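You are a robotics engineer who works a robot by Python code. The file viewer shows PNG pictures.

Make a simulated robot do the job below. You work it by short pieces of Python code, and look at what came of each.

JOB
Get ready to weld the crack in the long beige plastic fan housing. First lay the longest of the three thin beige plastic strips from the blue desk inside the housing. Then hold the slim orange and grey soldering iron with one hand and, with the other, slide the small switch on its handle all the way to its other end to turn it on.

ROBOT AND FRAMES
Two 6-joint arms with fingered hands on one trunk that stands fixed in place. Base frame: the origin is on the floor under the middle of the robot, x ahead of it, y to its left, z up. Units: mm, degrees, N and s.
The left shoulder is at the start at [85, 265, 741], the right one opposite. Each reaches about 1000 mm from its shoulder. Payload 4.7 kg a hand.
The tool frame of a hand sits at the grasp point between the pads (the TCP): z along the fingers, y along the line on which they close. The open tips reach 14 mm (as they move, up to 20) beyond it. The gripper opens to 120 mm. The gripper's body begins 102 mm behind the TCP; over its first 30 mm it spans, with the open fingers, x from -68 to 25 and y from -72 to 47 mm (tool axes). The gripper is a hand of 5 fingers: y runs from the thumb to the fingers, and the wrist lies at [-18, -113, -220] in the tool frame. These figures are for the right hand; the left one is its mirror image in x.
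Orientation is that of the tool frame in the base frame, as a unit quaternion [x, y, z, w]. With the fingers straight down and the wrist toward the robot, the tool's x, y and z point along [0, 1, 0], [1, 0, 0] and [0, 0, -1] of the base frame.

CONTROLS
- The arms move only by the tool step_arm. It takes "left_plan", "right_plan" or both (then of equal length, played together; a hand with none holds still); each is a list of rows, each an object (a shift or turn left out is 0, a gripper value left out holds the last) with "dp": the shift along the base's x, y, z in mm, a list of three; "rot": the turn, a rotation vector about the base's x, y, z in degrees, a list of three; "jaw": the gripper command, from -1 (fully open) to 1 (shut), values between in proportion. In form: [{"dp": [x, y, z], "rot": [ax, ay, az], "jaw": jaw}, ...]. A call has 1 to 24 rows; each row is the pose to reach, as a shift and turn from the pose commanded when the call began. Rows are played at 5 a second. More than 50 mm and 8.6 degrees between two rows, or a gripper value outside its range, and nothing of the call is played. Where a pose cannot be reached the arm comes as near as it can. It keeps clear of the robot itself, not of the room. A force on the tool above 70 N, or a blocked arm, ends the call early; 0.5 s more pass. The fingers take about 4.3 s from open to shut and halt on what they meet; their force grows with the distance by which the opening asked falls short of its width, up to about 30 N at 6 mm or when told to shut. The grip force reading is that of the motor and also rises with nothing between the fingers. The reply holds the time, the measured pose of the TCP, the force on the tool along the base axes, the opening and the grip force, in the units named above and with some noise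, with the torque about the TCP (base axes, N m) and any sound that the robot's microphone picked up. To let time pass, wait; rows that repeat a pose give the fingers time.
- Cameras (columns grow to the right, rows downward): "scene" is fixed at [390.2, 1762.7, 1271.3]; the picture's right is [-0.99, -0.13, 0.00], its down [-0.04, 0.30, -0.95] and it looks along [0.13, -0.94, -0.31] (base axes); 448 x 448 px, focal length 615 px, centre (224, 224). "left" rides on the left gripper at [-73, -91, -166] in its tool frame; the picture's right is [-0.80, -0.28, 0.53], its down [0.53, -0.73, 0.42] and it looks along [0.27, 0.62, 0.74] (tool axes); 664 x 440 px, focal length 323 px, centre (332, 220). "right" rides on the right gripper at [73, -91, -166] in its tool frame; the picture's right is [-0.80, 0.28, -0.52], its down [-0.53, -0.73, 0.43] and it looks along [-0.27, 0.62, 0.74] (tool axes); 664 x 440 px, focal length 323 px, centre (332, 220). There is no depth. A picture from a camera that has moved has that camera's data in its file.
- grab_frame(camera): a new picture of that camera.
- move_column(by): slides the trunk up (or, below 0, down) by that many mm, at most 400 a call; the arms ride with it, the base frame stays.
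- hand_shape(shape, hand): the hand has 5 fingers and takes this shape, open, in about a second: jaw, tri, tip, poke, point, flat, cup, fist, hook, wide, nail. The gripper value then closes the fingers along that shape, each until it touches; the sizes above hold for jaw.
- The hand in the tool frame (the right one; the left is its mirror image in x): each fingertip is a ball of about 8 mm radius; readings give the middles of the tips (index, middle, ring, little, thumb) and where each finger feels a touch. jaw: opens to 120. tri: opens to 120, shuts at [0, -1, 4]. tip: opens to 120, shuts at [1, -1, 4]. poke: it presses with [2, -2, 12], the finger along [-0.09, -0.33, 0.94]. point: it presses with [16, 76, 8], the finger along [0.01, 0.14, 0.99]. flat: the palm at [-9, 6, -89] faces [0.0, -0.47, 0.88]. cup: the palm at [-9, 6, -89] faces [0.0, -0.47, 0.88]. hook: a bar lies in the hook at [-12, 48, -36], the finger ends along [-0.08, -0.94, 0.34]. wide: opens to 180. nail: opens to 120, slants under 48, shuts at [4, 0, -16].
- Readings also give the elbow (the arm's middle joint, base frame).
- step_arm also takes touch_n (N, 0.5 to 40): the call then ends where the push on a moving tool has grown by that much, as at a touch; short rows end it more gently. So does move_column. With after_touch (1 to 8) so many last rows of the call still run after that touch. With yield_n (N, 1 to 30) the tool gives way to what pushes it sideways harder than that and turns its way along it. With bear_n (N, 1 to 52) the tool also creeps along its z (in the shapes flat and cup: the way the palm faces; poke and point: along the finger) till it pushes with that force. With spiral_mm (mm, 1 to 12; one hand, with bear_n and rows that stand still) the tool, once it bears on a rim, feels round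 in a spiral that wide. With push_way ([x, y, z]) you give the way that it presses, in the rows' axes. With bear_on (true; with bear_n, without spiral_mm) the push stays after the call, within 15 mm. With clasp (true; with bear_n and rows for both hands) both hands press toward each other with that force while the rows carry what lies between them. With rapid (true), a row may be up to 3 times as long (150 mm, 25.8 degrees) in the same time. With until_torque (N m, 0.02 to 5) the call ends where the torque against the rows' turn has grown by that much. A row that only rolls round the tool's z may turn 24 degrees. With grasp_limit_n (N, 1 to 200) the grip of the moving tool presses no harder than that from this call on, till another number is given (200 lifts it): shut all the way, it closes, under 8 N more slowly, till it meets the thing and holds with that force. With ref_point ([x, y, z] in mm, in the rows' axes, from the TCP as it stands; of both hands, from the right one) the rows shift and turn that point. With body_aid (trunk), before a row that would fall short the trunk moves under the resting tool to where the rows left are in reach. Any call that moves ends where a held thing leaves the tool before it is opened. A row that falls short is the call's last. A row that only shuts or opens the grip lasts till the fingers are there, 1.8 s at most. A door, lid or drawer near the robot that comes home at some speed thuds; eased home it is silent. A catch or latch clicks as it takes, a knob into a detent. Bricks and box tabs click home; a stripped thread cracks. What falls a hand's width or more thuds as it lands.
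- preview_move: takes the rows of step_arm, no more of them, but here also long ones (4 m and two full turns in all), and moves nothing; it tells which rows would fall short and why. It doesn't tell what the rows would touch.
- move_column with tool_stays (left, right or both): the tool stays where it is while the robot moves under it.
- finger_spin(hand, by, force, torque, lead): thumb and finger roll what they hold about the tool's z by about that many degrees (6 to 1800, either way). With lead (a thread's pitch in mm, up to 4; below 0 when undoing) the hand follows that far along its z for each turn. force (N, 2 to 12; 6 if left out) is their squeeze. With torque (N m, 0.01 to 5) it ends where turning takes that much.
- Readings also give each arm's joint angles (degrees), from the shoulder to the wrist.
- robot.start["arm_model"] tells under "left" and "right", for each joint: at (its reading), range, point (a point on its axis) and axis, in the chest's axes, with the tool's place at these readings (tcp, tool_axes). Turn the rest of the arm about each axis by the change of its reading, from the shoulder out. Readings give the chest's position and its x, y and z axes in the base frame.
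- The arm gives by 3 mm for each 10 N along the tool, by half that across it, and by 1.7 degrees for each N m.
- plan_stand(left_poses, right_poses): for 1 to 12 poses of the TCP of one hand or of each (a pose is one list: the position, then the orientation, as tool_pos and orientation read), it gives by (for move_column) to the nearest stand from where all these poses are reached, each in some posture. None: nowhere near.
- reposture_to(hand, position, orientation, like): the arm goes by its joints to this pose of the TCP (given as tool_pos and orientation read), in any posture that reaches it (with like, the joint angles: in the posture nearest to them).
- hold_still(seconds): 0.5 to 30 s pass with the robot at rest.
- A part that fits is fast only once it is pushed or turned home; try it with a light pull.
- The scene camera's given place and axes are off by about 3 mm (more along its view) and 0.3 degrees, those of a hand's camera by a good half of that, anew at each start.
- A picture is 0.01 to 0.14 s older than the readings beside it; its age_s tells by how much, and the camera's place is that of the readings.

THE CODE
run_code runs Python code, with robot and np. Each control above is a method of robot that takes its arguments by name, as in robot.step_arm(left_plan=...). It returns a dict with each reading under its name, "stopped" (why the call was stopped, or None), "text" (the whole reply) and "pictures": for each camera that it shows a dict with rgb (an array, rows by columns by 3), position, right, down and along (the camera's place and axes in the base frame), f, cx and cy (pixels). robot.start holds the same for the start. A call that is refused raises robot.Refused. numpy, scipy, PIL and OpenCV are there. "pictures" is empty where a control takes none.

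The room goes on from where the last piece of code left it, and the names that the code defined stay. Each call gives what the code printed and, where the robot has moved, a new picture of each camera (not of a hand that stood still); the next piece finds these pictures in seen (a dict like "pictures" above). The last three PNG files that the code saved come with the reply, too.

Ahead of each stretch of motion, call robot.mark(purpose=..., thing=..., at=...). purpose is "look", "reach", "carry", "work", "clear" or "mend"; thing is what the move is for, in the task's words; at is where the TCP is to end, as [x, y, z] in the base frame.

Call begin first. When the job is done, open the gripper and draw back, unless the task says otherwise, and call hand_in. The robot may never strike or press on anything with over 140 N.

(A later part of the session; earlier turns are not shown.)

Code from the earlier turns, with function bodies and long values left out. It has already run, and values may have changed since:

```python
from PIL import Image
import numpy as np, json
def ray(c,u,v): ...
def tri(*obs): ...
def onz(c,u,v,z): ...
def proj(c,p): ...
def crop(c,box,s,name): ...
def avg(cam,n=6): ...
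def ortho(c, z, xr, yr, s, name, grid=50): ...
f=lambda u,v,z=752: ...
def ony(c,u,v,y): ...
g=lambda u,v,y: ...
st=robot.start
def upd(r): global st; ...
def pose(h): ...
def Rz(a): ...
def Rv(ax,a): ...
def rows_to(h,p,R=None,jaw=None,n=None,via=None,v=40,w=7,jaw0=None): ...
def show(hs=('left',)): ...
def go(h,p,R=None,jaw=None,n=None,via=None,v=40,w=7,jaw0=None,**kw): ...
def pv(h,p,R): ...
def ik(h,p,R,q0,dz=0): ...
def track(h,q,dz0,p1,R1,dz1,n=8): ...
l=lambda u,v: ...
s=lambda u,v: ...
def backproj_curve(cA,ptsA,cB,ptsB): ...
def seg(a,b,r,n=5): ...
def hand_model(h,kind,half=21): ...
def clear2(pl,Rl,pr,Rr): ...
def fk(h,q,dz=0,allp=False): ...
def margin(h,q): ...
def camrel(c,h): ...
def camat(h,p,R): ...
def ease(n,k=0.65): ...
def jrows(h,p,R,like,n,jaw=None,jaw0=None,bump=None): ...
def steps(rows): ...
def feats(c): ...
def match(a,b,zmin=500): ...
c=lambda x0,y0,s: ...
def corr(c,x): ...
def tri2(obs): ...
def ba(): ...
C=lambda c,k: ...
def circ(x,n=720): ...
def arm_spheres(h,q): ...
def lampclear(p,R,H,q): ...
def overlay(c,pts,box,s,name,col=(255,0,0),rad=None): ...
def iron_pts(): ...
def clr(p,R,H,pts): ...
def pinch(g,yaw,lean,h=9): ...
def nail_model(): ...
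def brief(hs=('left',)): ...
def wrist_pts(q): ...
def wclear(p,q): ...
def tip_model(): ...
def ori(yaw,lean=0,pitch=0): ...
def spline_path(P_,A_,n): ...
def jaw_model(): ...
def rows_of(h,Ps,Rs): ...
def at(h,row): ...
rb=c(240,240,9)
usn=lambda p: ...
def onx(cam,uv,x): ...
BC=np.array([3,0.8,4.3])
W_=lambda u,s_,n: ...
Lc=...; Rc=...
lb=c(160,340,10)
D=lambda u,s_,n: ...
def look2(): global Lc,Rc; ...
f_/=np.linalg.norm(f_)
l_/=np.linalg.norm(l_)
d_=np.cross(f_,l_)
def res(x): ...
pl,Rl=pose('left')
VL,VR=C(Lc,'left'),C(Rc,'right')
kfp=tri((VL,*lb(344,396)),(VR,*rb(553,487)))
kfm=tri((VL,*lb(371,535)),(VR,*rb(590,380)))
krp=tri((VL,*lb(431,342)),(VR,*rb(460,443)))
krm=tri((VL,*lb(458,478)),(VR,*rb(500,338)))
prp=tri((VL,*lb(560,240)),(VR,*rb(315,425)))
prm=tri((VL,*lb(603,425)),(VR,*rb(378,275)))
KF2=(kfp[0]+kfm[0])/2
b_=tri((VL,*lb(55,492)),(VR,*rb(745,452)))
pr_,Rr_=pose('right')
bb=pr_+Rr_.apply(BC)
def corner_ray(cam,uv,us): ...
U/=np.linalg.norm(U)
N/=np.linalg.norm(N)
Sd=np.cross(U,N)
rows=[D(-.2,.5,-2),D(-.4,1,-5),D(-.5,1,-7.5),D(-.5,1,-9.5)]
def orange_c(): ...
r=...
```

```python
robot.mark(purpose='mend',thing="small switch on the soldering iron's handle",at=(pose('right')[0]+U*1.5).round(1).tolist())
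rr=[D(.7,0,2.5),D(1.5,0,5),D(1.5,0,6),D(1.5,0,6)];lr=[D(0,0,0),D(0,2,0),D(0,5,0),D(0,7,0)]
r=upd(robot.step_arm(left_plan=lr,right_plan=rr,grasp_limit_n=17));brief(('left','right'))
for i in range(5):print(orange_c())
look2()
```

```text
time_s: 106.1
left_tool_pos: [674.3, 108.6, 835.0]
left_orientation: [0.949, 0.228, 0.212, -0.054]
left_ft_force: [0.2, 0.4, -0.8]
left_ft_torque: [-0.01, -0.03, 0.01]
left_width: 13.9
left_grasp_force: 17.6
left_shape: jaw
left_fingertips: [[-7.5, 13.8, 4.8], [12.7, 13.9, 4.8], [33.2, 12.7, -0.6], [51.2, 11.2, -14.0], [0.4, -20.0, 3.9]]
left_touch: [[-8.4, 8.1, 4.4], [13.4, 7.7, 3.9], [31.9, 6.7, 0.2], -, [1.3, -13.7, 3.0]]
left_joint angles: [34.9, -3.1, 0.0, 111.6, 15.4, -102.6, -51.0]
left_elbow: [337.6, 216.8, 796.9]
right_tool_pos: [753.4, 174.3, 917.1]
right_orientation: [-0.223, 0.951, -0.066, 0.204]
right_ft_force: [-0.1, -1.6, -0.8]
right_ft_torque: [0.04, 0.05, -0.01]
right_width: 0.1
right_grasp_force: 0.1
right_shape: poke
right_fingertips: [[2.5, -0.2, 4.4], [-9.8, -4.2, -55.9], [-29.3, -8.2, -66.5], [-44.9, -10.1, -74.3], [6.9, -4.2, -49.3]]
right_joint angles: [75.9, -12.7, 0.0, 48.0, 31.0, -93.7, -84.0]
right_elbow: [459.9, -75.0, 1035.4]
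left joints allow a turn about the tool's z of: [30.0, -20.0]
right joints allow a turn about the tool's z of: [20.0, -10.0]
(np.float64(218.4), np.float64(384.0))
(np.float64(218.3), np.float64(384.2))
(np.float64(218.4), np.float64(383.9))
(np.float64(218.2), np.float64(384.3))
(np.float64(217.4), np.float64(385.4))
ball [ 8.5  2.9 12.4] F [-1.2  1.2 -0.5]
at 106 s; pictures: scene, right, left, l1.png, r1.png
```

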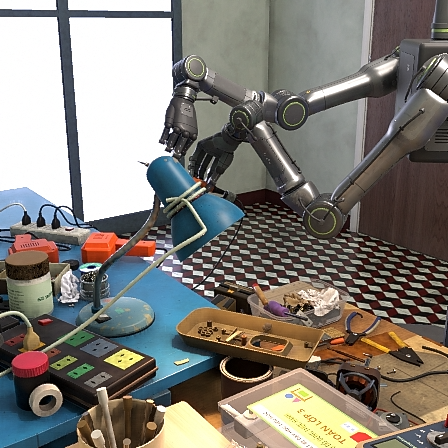

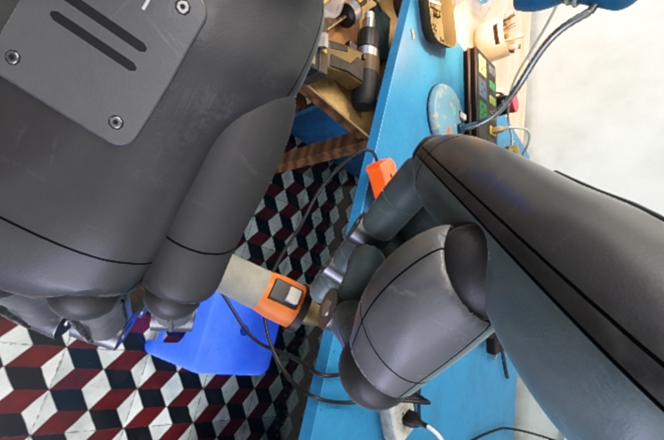

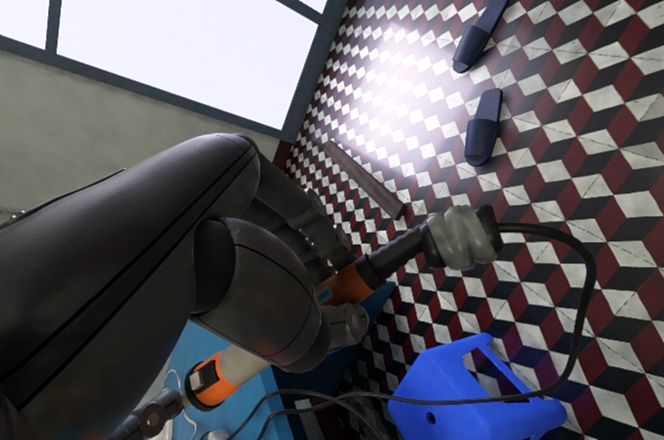

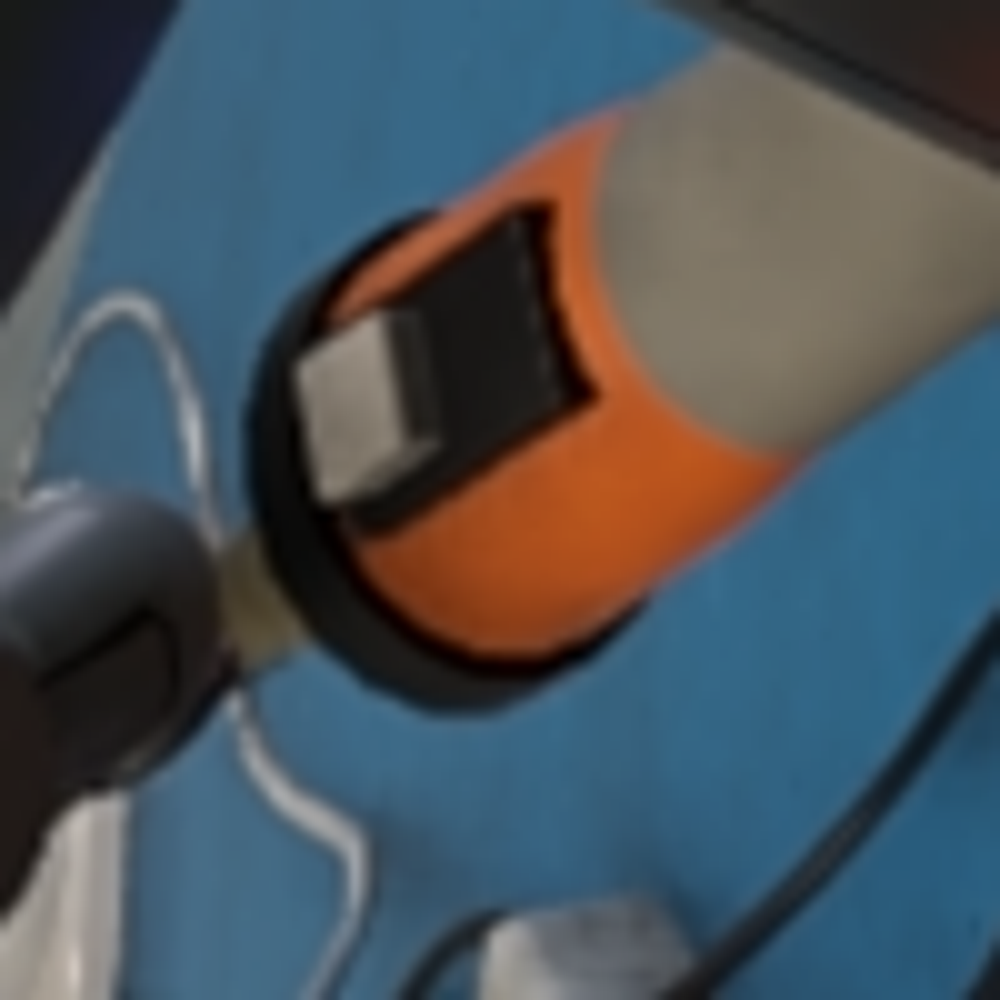

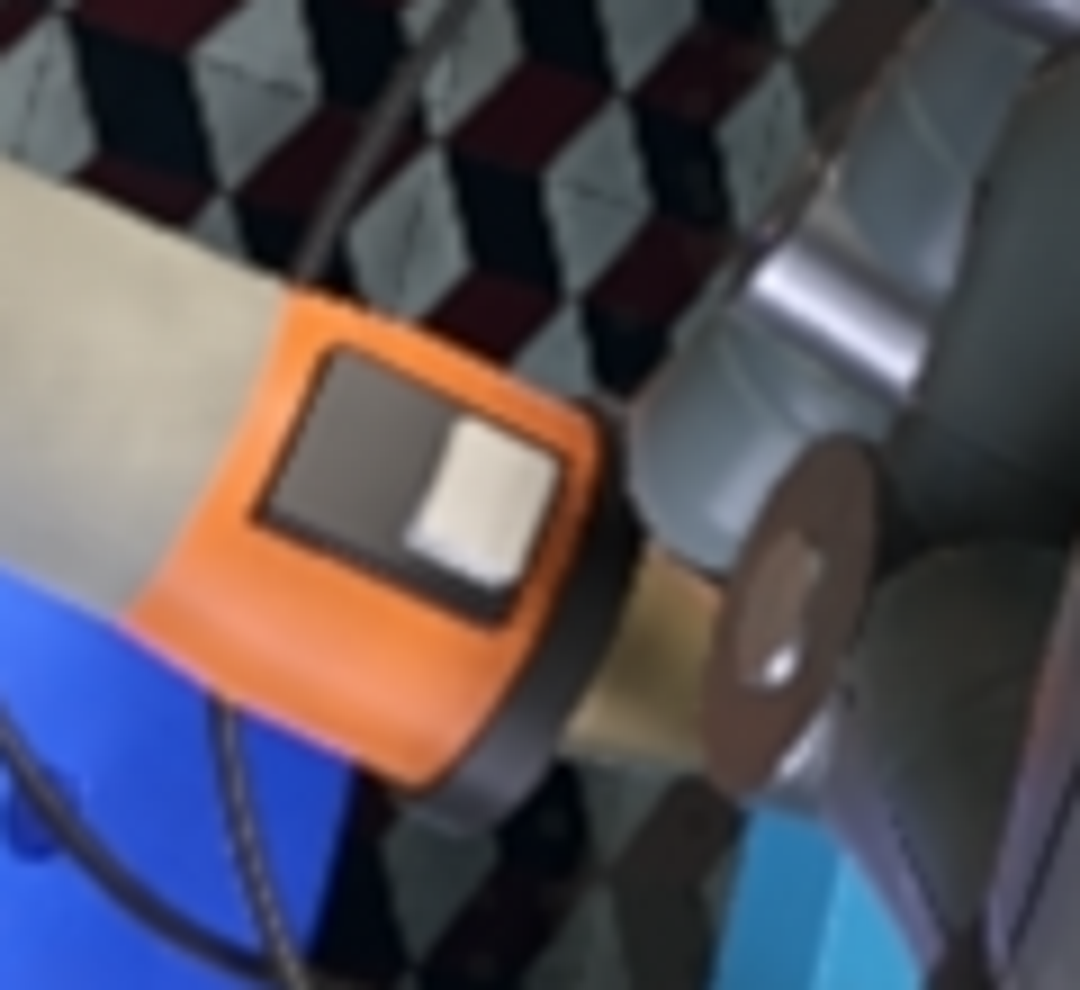

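```python
print(U,Sd,N,KF2,BC,f_,l_,d_)
print(pose('left'),pose('right'))
```

```text
[0.76475351 0.49315334 0.41467077] [ 0.47615506 -0.8661385   0.15192255] [-0.43408343 -0.08126428  0.89719992] [750.75 172.15 897.15] [3.  0.8 4.3] [-0.08997301 -0.32990104  0.93971813] [ 0.99594419 -0.02994526  0.08484366] [1.50093926e-04 9.43540451e-01 3.31257295e-01]
(array([674.3, 108.6, 835. ]), Rotation.from_matrix(array([[ 0.80623023,  0.45543733,  0.37758398],
                            [ 0.4096657 , -0.89024884,  0.19907541],
                            [ 0.42681007, -0.00581741, -0.90432258]]))) (array([753.4, 174.3, 917.1]), Rotation.from_matrix(array([[-0.81732863, -0.39717749,  0.41740143],
                            [-0.451028  ,  0.89184103, -0.03454448],
                            [-0.35853543, -0.21649392, -0.90806538]])))
at 106 s; pictures: none, as the robot has not moved
```

```python
print(orange_c())
look2()
Image.fromarray(Lc['rgb']).resize((1328,880)).save('full.png')
```

```text
(np.float64(217.5), np.float64(385.3))
ball [ 8.5  2.9 12.4] F [-1.2  1.2 -0.5]
at 106 s; pictures: l1.png, r1.png, full.png
```

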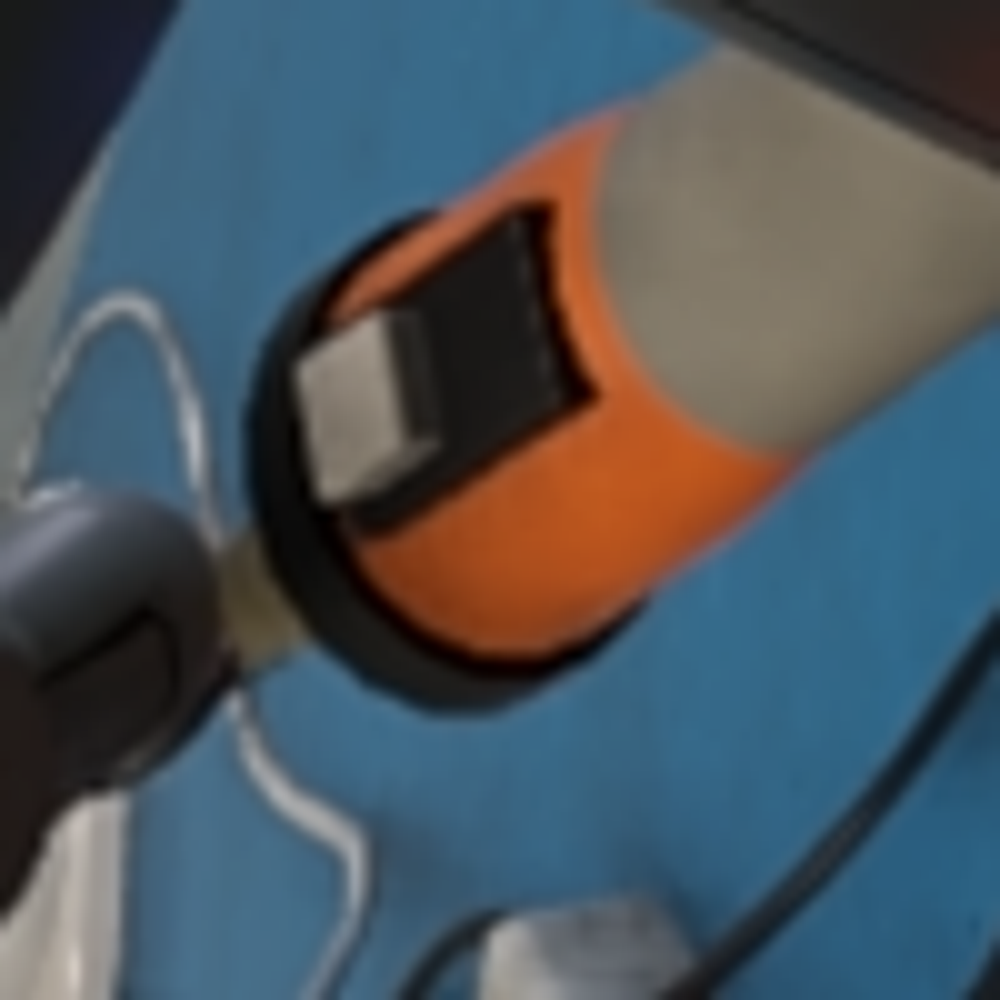

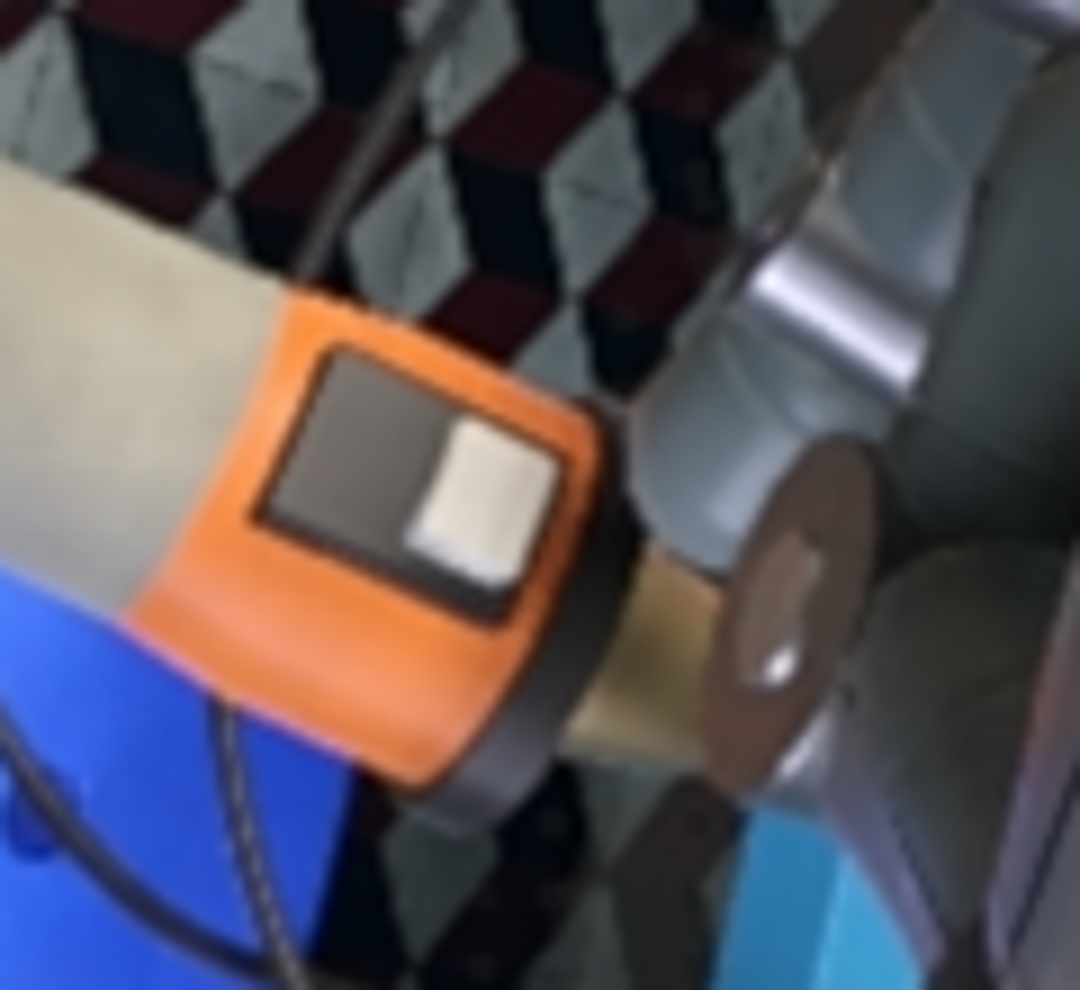

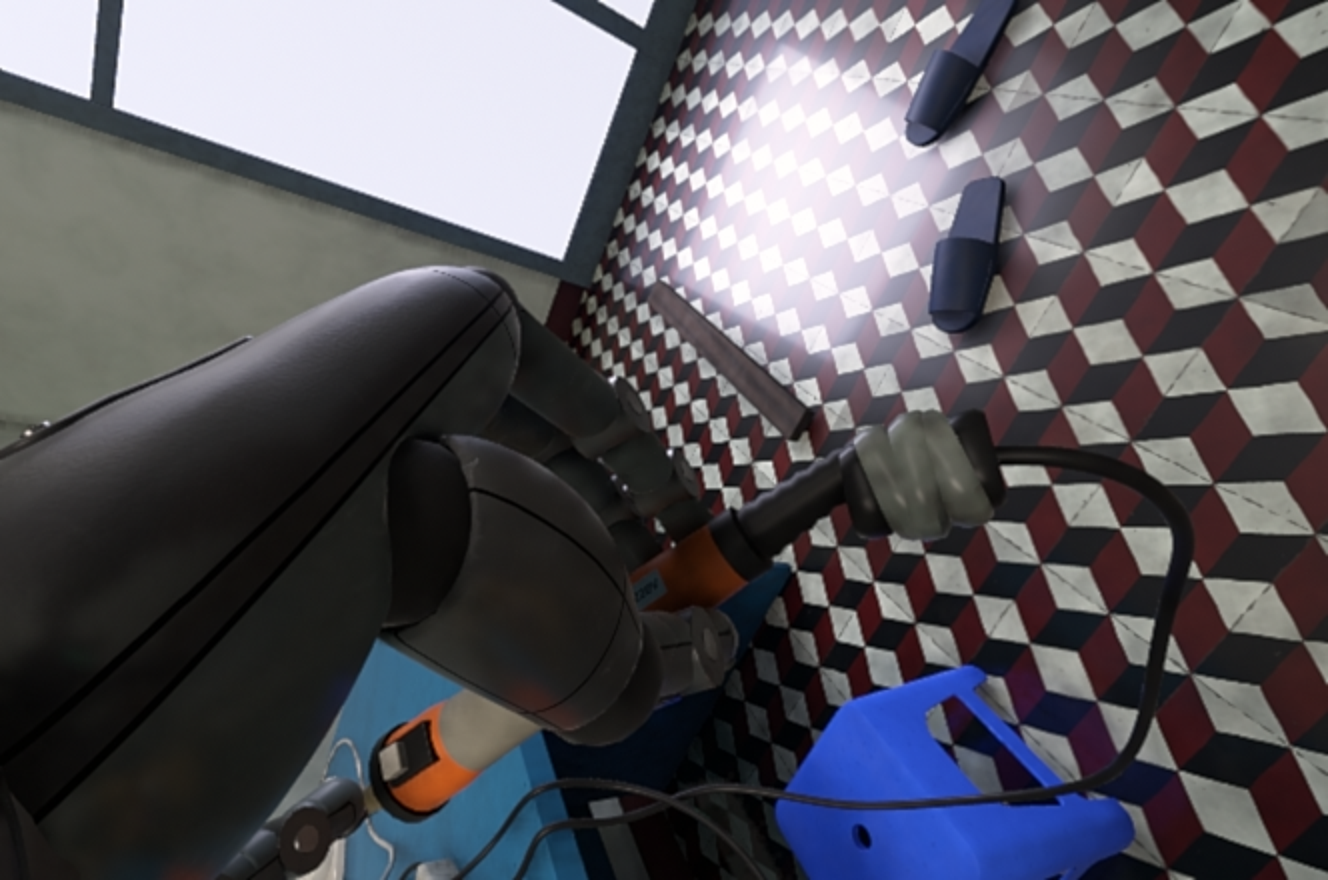

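```python
cl,cr=C(Lc,'left'),C(Rc,'right')
T=lambda a,b:tri((cl,*lb(*a)),(cr,*rb(*b)))
pts={'kfp':((295,362),(513,573)),'kfm':((320,505),(560,460)),'krp':((385,310),(418,528)),'krm':((410,452),(462,412)),'prp':((515,213),(262,505)),'prm':((558,400),(335,345))}
P_={}
for k,(a,b) in pts.items():
    p,e=T(a,b);P_[k]=p;print(k,p,e,usn(p))
pl,Rl=pose('left')
print(Rl.apply([0.997,-0.07,0]),U)
print('knob in left tool',Rl.inv().apply((P_['kfp']+P_['kfm'])/2-pl))
print(st['left_fingertips'],st.get('left_touch'))
print({k:st[k] for k in st if 'grip' in k or 'open' in k})
```

```text
kfp [757.8 159.9 899.9] [0.1, 0.1] [ 0.5 14.4  0.4]
kfm [754.2 168.  898.3] [0.1, 0.1] [ 1.1  5.4 -0.1]
krp [752.5 156.7 895.9] [0.0, 0.0] [-6.8 14.  -0.6]
krm [748.2 164.6 894.6] [0.2, 0.2] [-6.7  4.9 -0.6]
prp [747.  150.6 889.5] [0.5, 0.5] [-16.7  15.7  -3.5]
prm [741.4 161.5 887.5] [0.3, 0.3] [-16.4   3.3  -3.7]
[0.77193092 0.47075412 0.42593686] [0.76475351 0.49315334 0.41467077]
knob in left tool [115.90253147 -12.43893942 -16.09964236]
[[-7.5, 13.8, 4.8], [12.7, 13.9, 4.8], [33.2, 12.7, -0.6], [51.2, 11.2, -14.0], [0.4, -20.0, 3.9]] [[-8.4, 8.1, 4.4], [13.4, 7.7, 3.9], [31.9, 6.7, 0.2], None, [1.3, -13.7, 3.0]]
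{}
at 106 s; pictures: none, as the robot has not moved
```

```python
KF2=(P_['kfp']+P_['kfm'])/2
U=Rl.apply([0.997,-0.08,0]);U/=np.linalg.norm(U)
N=N-U*(N@U);N/=np.linalg.norm(N)
Sd_=np.cross(U,N);Sd=Sd_ if Sd_@Sd>0 else -Sd_
B=np.array([U,Sd,N])
pr,Rr=pose('right')
b0=B@(pr+Rr.apply(st['right_fingertips'][0])-KF2);print(b0,'l',B@Rr.apply(l_),'f',B@Rr.apply(f_),'d',B@Rr.apply(d_))
way=[(7.5,-4.5,12.2),(7.4,-0.5,11.8),(7.3,2.3,10.8),(7.2,3.3,9.0),(7.0,3.4,7.3),(6.4,3.4,6.4),(5.2,3.4,6.2),(3.9,3.4,6.2),(2.6,3.4,6.2)]
rows=[D(*(np.array(w)-b0)) for w in way]
robot.mark(purpose='work',thing='small switch on the soldering iron handle',at=(pr+np.array(D(*(np.array([-6.5,3.4,6.2])-b0))['dp'])).round().tolist())
r=upd(robot.step_arm(right_plan=rows,touch_n=8));print(r['stopped']);print(orange_c());look2()
```

```text
[ 7.77312953 -7.1152669  12.18276559] l [-9.99998104e-01 -6.45154578e-04 -1.83740249e-03] f [ 0.00139954  0.41797716 -0.90845646] d [ 0.00135409 -0.9084573  -0.41797547]
None
(np.float64(219.5), np.float64(384.1))
ball [2.4 3.5 7.5] F [-0.6  0.2  0.5]
touch [array([-0.9,  2.1, -0.3])]
at 109 s; pictures: scene, right, l1.png, r1.png
```

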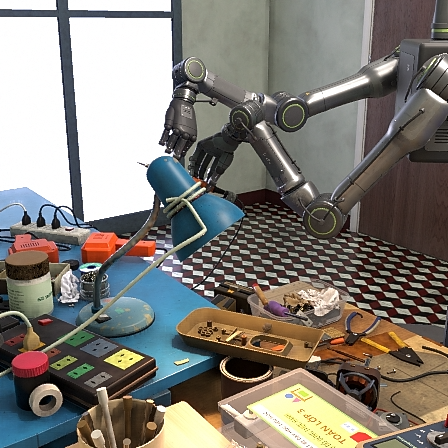

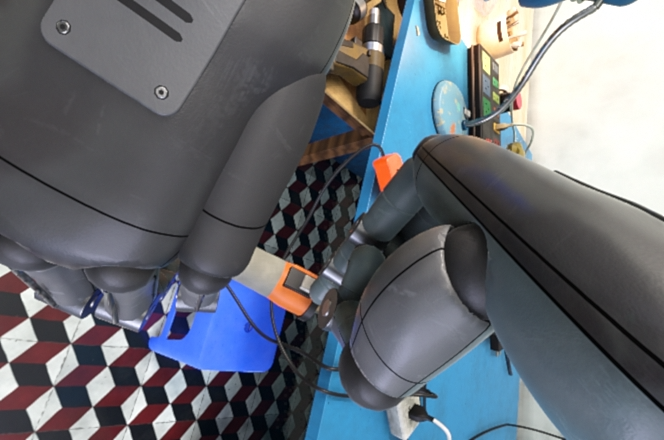

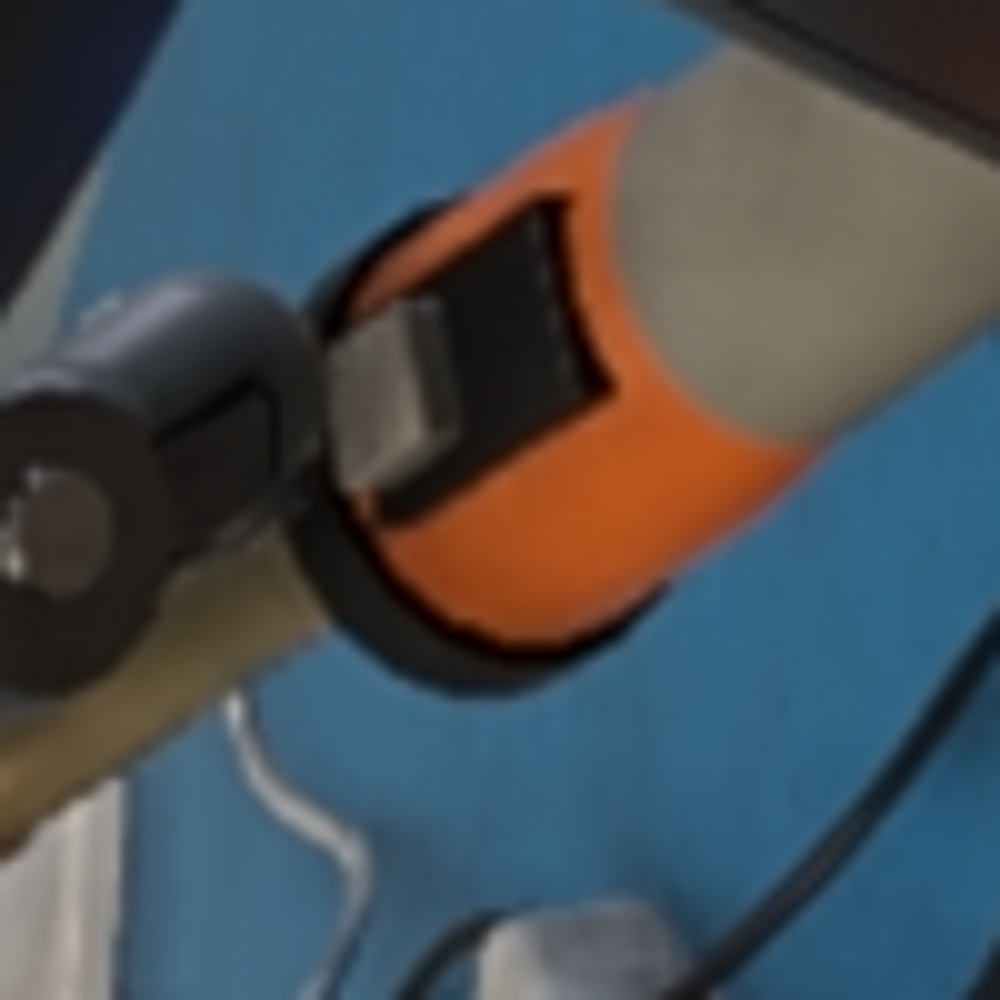

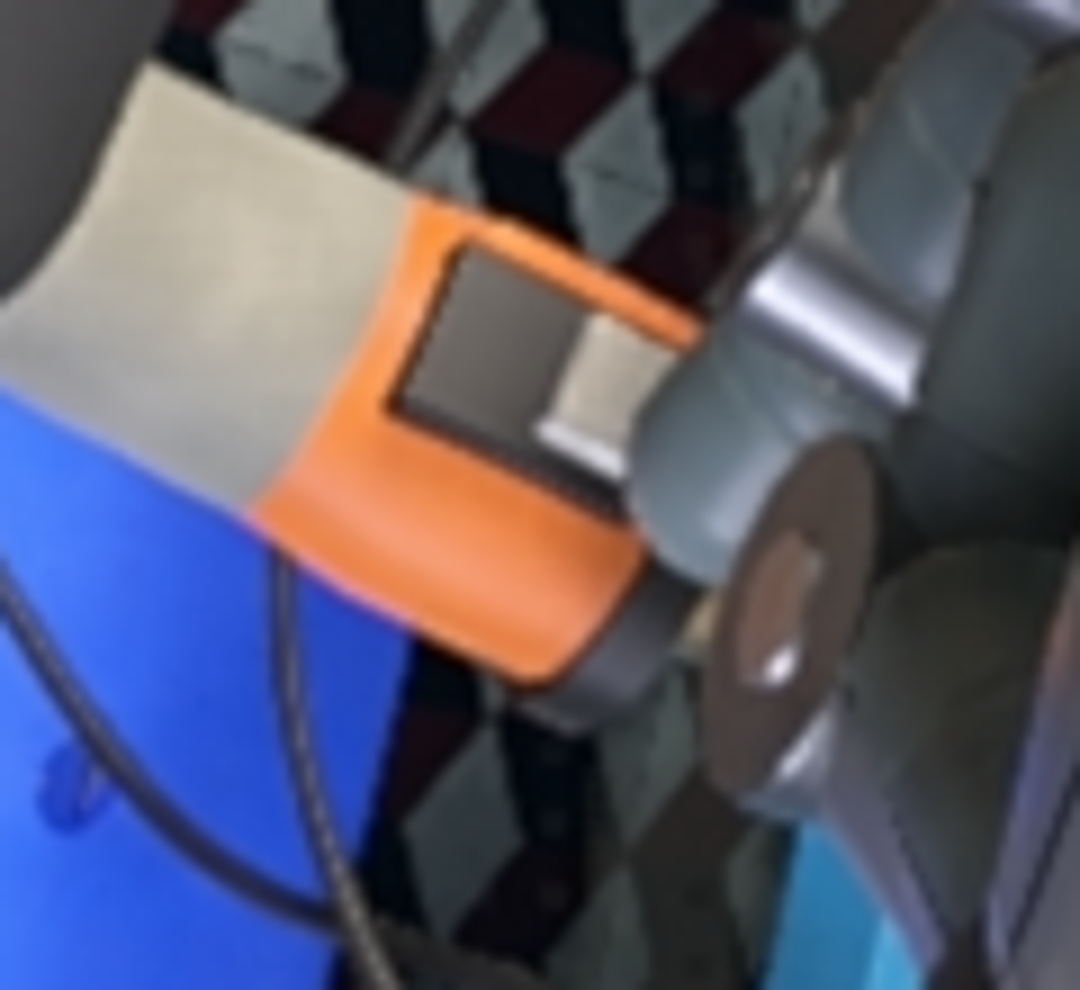

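```python
cl,cr=C(Lc,'left'),C(Rc,'right')
for k in P_:print(k,usn(P_[k]))
pts={'krp':((408,298),(545,420)),'krm':((433,440),(598,313)),'prp':((535,204),(398,398)),'prm':((575,388),(468,243))}
for k,(a,b) in pts.items():
    p,e=T(a,b);print(k,p,e,usn(p))
print(r['text'])
```

```text
kfp [-0.2  4.5  0.3]
kfm [ 0.2 -4.5 -0.3]
krp [-7.5  4.2 -0.7]
krm [-7.6 -4.9 -0.6]
prp [-17.4   6.1  -3.4]
prm [-17.3  -6.3  -3.7]
krp [749.9 155.7 894.9] [0.1, 0.1] [-10.4   3.8  -0.3]
krm [746.6 163.9 893.5] [0.1, 0.1] [-9.6 -5.1 -0.8]
prp [744.9 149.9 888.5] [0.4, 0.4] [-19.8   5.6  -3.4]
prm [739.2 160.6 887. ] [0.1, 0.1] [-19.6  -6.6  -3.1]
time_s: 108.7
left_tool_pos: [674.4, 108.4, 834.9]
left_orientation: [0.949, 0.226, 0.212, -0.053]
left_ft_force: [-0.8, 0.8, -2.4]
left_ft_torque: [0.01, 0.02, 0.03]
left_width: 14.5
left_grasp_force: 16.9
left_shape: jaw
left_fingertips: [[-7.7, 13.8, 4.6], [12.7, 13.9, 4.8], [33.2, 12.7, -0.6], [51.2, 11.2, -14.0], [-0.6, -20.1, 4.5]]
left_touch: [[-8.4, 7.8, 2.7], [13.7, 7.2, 4.1], [32.1, 7.0, -0.4], -, [1.0, -14.2, 2.6]]
left_joint angles: [34.9, -3.1, 0.0, 111.6, 15.4, -102.6, -51.0]
left_elbow: [337.6, 216.8, 796.9]
right_tool_pos: [757.1, 164.7, 911.0]
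right_orientation: [-0.223, 0.951, -0.066, 0.204]
right_ft_force: [-0.6, -0.5, 0.2]
right_ft_torque: [0.02, -0.01, 0.01]
right_width: 0.1
right_grasp_force: 0.1
right_shape: poke
right_fingertips: [[3.6, -1.8, 3.1], [-9.8, -4.2, -55.9], [-29.3, -8.2, -66.5], [-44.9, -10.1, -74.3], [6.9, -4.2, -49.3]]
right_touch: [[6.3, 0.3, 10.9], -, -, -, -]
right_joint angles: [74.7, -12.1, 0.0, 49.0, 31.1, -94.2, -84.8]
right_elbow: [457.4, -82.1, 1021.8]
right joints allow a turn about the tool's z of: [20.0, -20.0]
trunk travel left (down, up): [-612.0, 328.0]
chest position: [6.1, 0.9, 1135.4]
chest axes: [[1.0, 0.0, -0.0051], [0.0, 1.0, -0.001], [0.0051, 0.001, 1.0]]
at 109 s; pictures: none, as the robot has not moved
```

```python
rows=[D(-1.5*(i+1),0,-min(0.6,0.3*(i+1))) for i in range(5)]
r=upd(robot.step_arm(right_plan=rows,touch_n=8));print(r['stopped']);print(orange_c());look2();print(r['text'])
```

```text
None
(np.float64(222.1), np.float64(387.9))
ball [-5.2  2.3  7.6] F [ 1.5  0.1 -0.3]
touch [array([-9.2, -0.2,  0.3])]
time_s: 110.4
left_tool_pos: [674.3, 108.4, 834.8]
left_orientation: [0.949, 0.227, 0.213, -0.054]
left_ft_force: [-0.3, -0.3, -2.2]
left_ft_torque: [-0.03, 0.01, -0.04]
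left_width: 14.4
left_grasp_force: 17.3
left_shape: jaw
left_fingertips: [[-8.3, 14.2, 5.9], [12.7, 13.9, 4.8], [33.2, 12.7, -0.6], [51.2, 11.2, -14.0], [-0.6, -20.1, 4.5]]
left_touch: [[-7.5, 9.6, 4.5], [13.4, 7.9, 4.1], [31.5, 7.2, -0.3], -, [0.8, -13.9, 2.6]]
left_joint angles: [34.9, -3.1, 0.0, 111.6, 15.4, -102.6, -51.0]
left_elbow: [337.6, 216.8, 796.9]
right_tool_pos: [751.1, 159.4, 908.7]
right_orientation: [-0.223, 0.951, -0.066, 0.204]
right_ft_force: [1.3, 0.6, 0.4]
right_ft_torque: [0.02, -0.01, 0.04]
right_width: 0.1
right_grasp_force: 0.0
right_shape: poke
right_fingertips: [[3.1, 1.0, 3.7], [-9.8, -4.2, -55.9], [-29.3, -8.2, -66.5], [-44.9, -10.1, -74.3], [6.9, -4.2, -49.3]]
right_touch: [[6.6, 4.1, 11.1], -, -, -, -]
right_joint angles: [73.0, -12.4, 0.0, 52.0, 30.3, -95.6, -84.4]
right_elbow: [457.1, -85.2, 1011.8]
right joints allow a turn about the tool's z of: [20.0, -20.0]
trunk travel left (down, up): [-612.0, 328.0]
chest position: [6.1, 0.8, 1135.4]
chest axes: [[1.0, 0.0, -0.005], [0.0, 1.0, -0.0009], [0.005, 0.0009, 1.0]]
heard: click
at 110 s; pictures: scene, right, l1.png, r1.png
```

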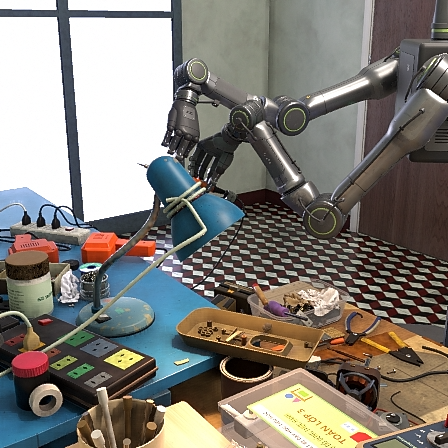

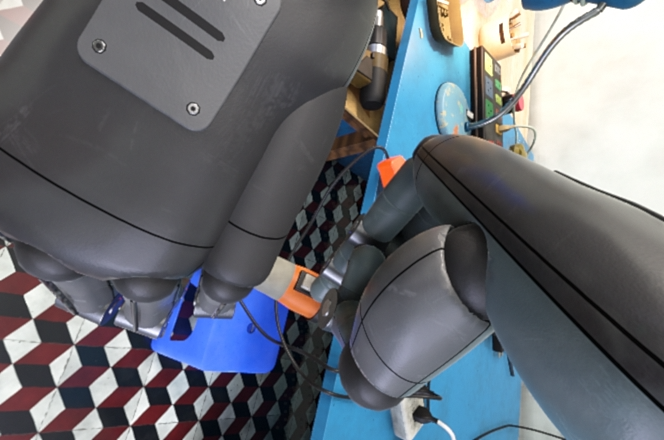

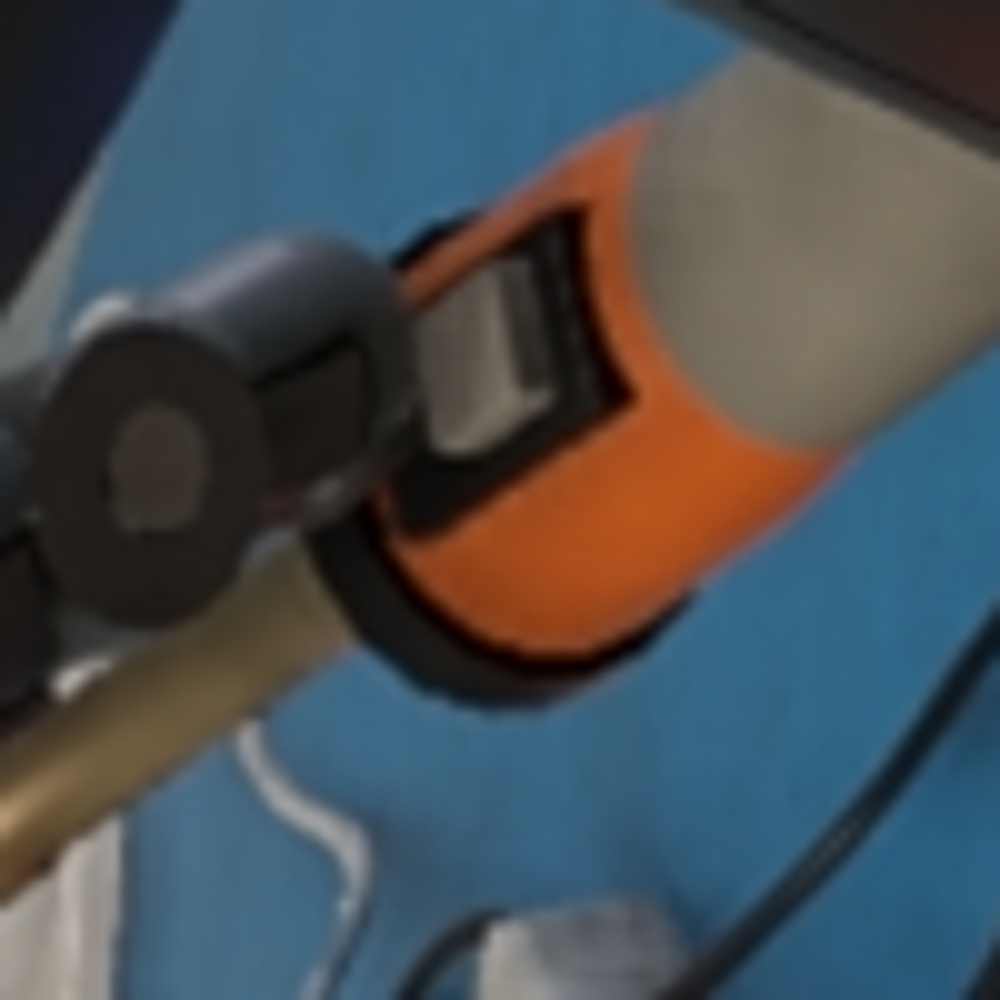

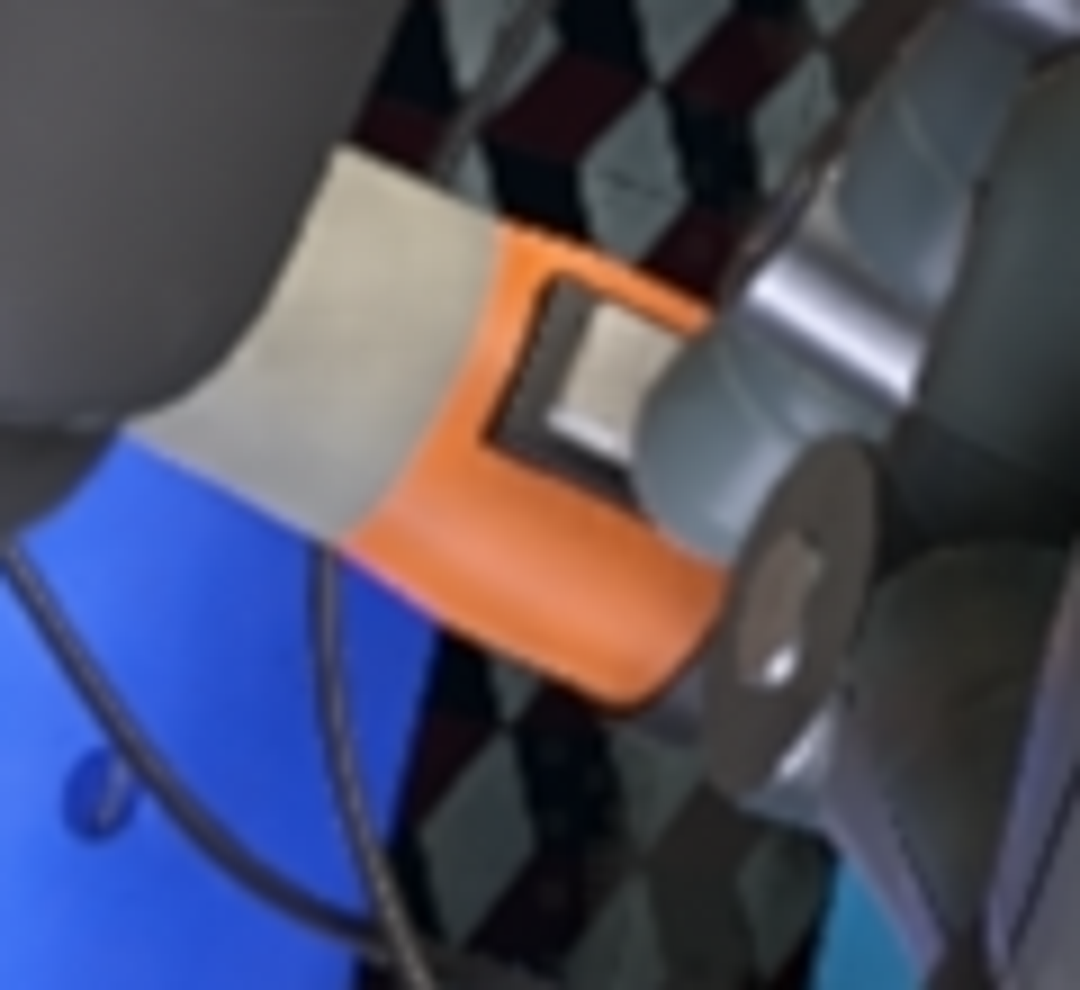

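```python
cl,cr=C(Lc,'left'),C(Rc,'right')
pts={'krp':((493,262),(556,405)),'krm':((521,400),(605,300)),'prp':((550,215),(495,428)),'prm':((593,398),(558,275))}
for k,(a,b) in pts.items():
    p,e=T(a,b);print(k,p,e,usn(p))
rows=[D(-1.4*(i+1),0,-min(0.6,0.3*(i+1))) for i in range(3)]
r=upd(robot.step_arm(right_plan=rows,touch_n=6));print(r['stopped']);print(orange_c());look2();print(r['text'])
```

```text
krp [746.2 153.5 890.6] [0.4, 0.4] [-16.2   3.3  -2.4]
krm [742.8 161.5 889.1] [0.2, 0.2] [-15.6  -5.5  -2.9]
prp [746.7 150.8 886.9] [0.6, 0.6] [-18.6   5.4  -5.7]
prm [741.  161.4 885. ] [0.4, 0.4] [-18.7  -6.8  -5.7]
None
(np.float64(222.1), np.float64(388.3))
ball [-6.7  2.   6.2] F [5.6 0.3 0.2]
touch [array([-10.2,  -1.6,  -2.2])]
time_s: 111.5
left_tool_pos: [674.1, 107.5, 836.1]
left_orientation: [0.949, 0.226, 0.212, -0.054]
left_ft_force: [-3.4, -2.3, -4.6]
left_ft_torque: [-0.01, 0.01, 0.03]
left_width: 14.4
left_grasp_force: 16.9
left_shape: jaw
left_fingertips: [[-8.0, 15.4, 5.3], [12.5, 14.3, 4.9], [33.2, 12.7, -0.6], [51.2, 11.2, -14.0], [-1.7, -20.2, 3.8]]
left_touch: [[-9.5, 9.2, 4.5], [12.8, 7.9, 3.0], [31.9, 7.5, 0.0], -, [0.0, -12.8, 2.1]]
left_joint angles: [34.8, -3.2, 0.0, 111.6, 15.4, -102.6, -51.1]
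left_elbow: [339.8, 213.8, 798.9]
right_tool_pos: [750.4, 159.1, 906.8]
right_orientation: [-0.223, 0.95, -0.064, 0.207]
right_ft_force: [4.4, 2.4, 2.6]
right_ft_torque: [0.04, -0.08, 0.0]
right_width: 0.1
right_grasp_force: 0.0
right_shape: poke
right_fingertips: [[3.1, 1.0, 3.7], [-9.8, -4.2, -55.9], [-29.3, -8.2, -66.5], [-44.9, -10.1, -74.3], [6.9, -4.2, -49.3]]
right_touch: [[6.1, 5.2, 12.0], -, -, -, -]
right_joint angles: [72.2, -12.5, 0.0, 53.5, 30.0, -96.1, -84.3]
right_elbow: [456.4, -83.6, 1009.5]
right joints allow a turn about the tool's z of: [20.0, -20.0]
trunk travel left (down, up): [-612.0, 328.0]
chest position: [6.1, 0.9, 1135.4]
chest axes: [[1.0, 0.0, -0.005], [0.0, 1.0, -0.0009], [0.005, 0.0009, 1.0]]
at 111 s; pictures: scene, l1.png, r1.png
```

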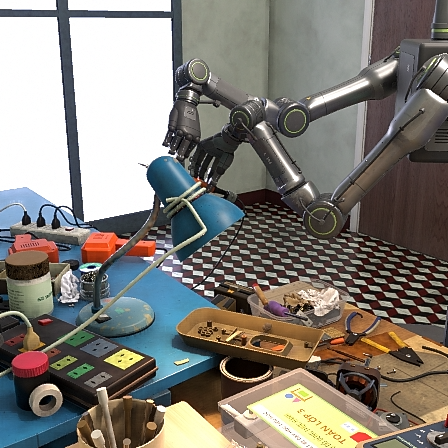

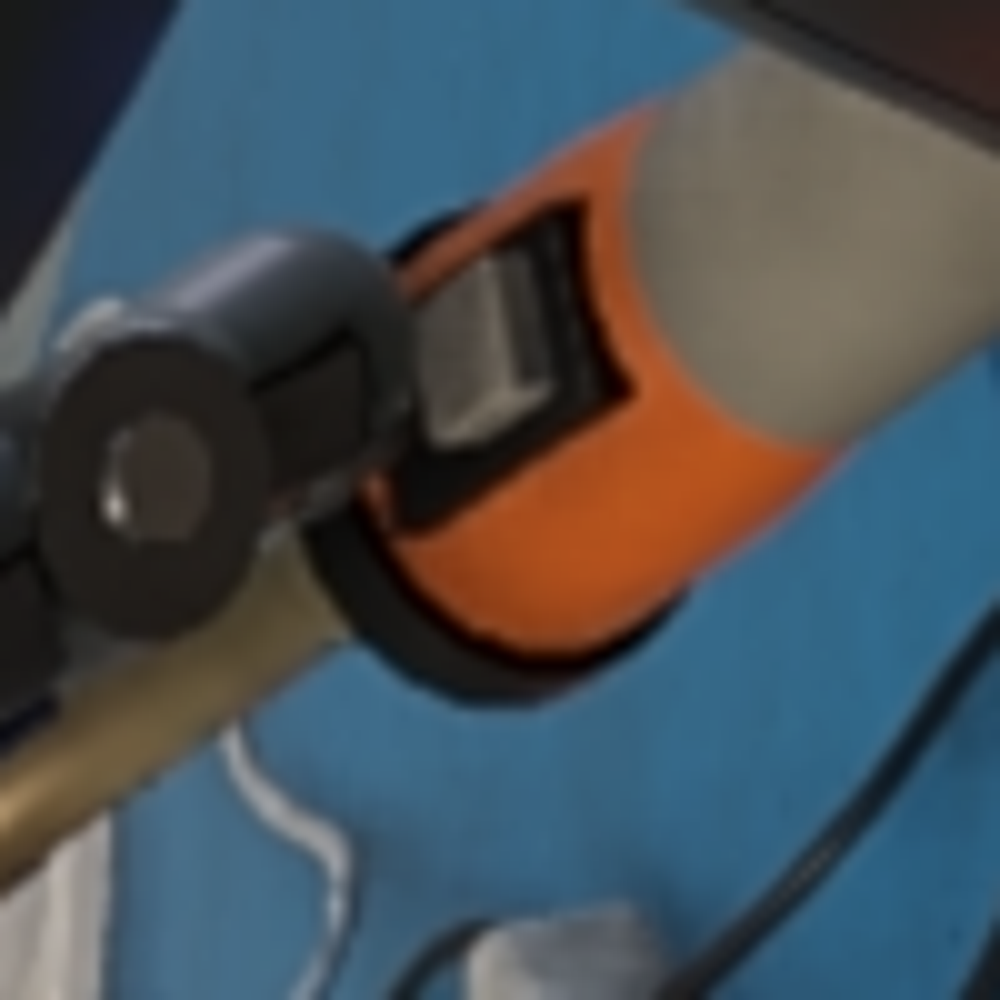

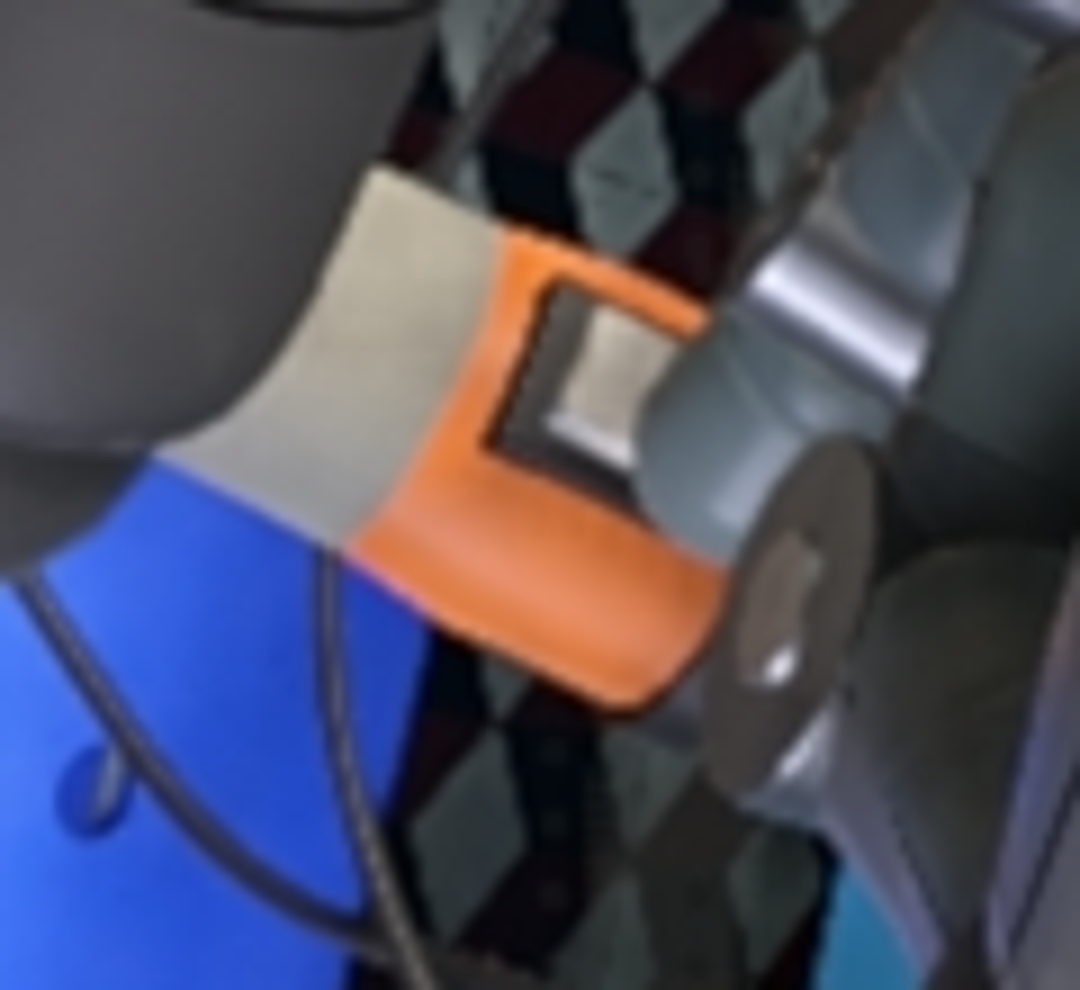

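```python
pr,Rr=pose('right')
way=[(2,0,0.3),(3.5,0,3),(5,1,9),(7,4,18),(9,9,29),(11,15,38)]
rows=[D(*w) for w in way]
print(robot.preview_move(right_plan=rows)['text'])
robot.mark(purpose='clear',thing='small switch on the soldering iron handle',at=(pr+np.array(rows[-1]['dp'])).round().tolist())
r=upd(robot.step_arm(right_plan=rows));print(r['stopped']);print(orange_c());look2();print(r['text'])
crop(Rc,(230,210,350,320),9,'r1.png')
```

```text
every row is in reach
right fingertips at the last pose, as now bent (base frame): [[746.0, 146.0, 941.0], [734.0, 149.0, 1002.0], [747.0, 155.0, 1018.0], [757.0, 160.0, 1032.0], [723.0, 141.0, 989.0]]
None
(np.float64(218.0), np.float64(387.2))
ball [ 0.4 18.1 44.4] F [ 0.5 -0.  -0.6]
time_s: 113.2
left_tool_pos: [673.9, 108.5, 836.7]
left_orientation: [0.949, 0.228, 0.213, -0.053]
left_ft_force: [0.2, -0.1, -1.8]
left_ft_torque: [-0.03, -0.02, 0.02]
left_width: 14.4
left_grasp_force: 17.3
left_shape: jaw
left_fingertips: [[-6.2, 13.8, 3.7], [12.5, 14.3, 4.9], [33.2, 12.7, -0.6], [51.2, 11.2, -14.0], [-0.3, -20.4, 4.4]]
left_touch: [[-8.1, 8.3, 3.5], [12.9, 8.0, 3.9], [32.0, 7.0, 0.4], -, [-0.4, -14.1, 3.0]]
left_joint angles: [34.9, -3.1, 0.0, 111.6, 15.4, -102.6, -51.0]
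left_elbow: [337.7, 216.2, 795.9]
right_tool_pos: [746.5, 145.1, 946.2]
right_orientation: [-0.224, 0.951, -0.065, 0.205]
right_ft_force: [0.6, 0.3, -0.3]
right_ft_torque: [0.0, 0.0, 0.01]
right_width: 0.1
right_grasp_force: 0.0
right_shape: poke
right_fingertips: [[3.1, 1.0, 3.7], [-9.8, -4.2, -55.9], [-29.3, -8.2, -66.5], [-44.9, -10.1, -74.3], [6.9, -4.2, -49.3]]
right_joint angles: [74.3, -10.8, 0.0, 56.3, 32.3, -100.5, -81.9]
right_elbow: [464.2, -90.2, 1026.9]
right joints allow a turn about the tool's z of: [30.0, -30.0]
trunk travel left (down, up): [-612.0, 328.0]
chest position: [6.1, 0.8, 1135.4]
chest axes: [[1.0, 0.0, -0.005], [0.0, 1.0, -0.0009], [0.005, 0.0009, 1.0]]
at 113 s; pictures: scene, right, l1.png, r1.png
```

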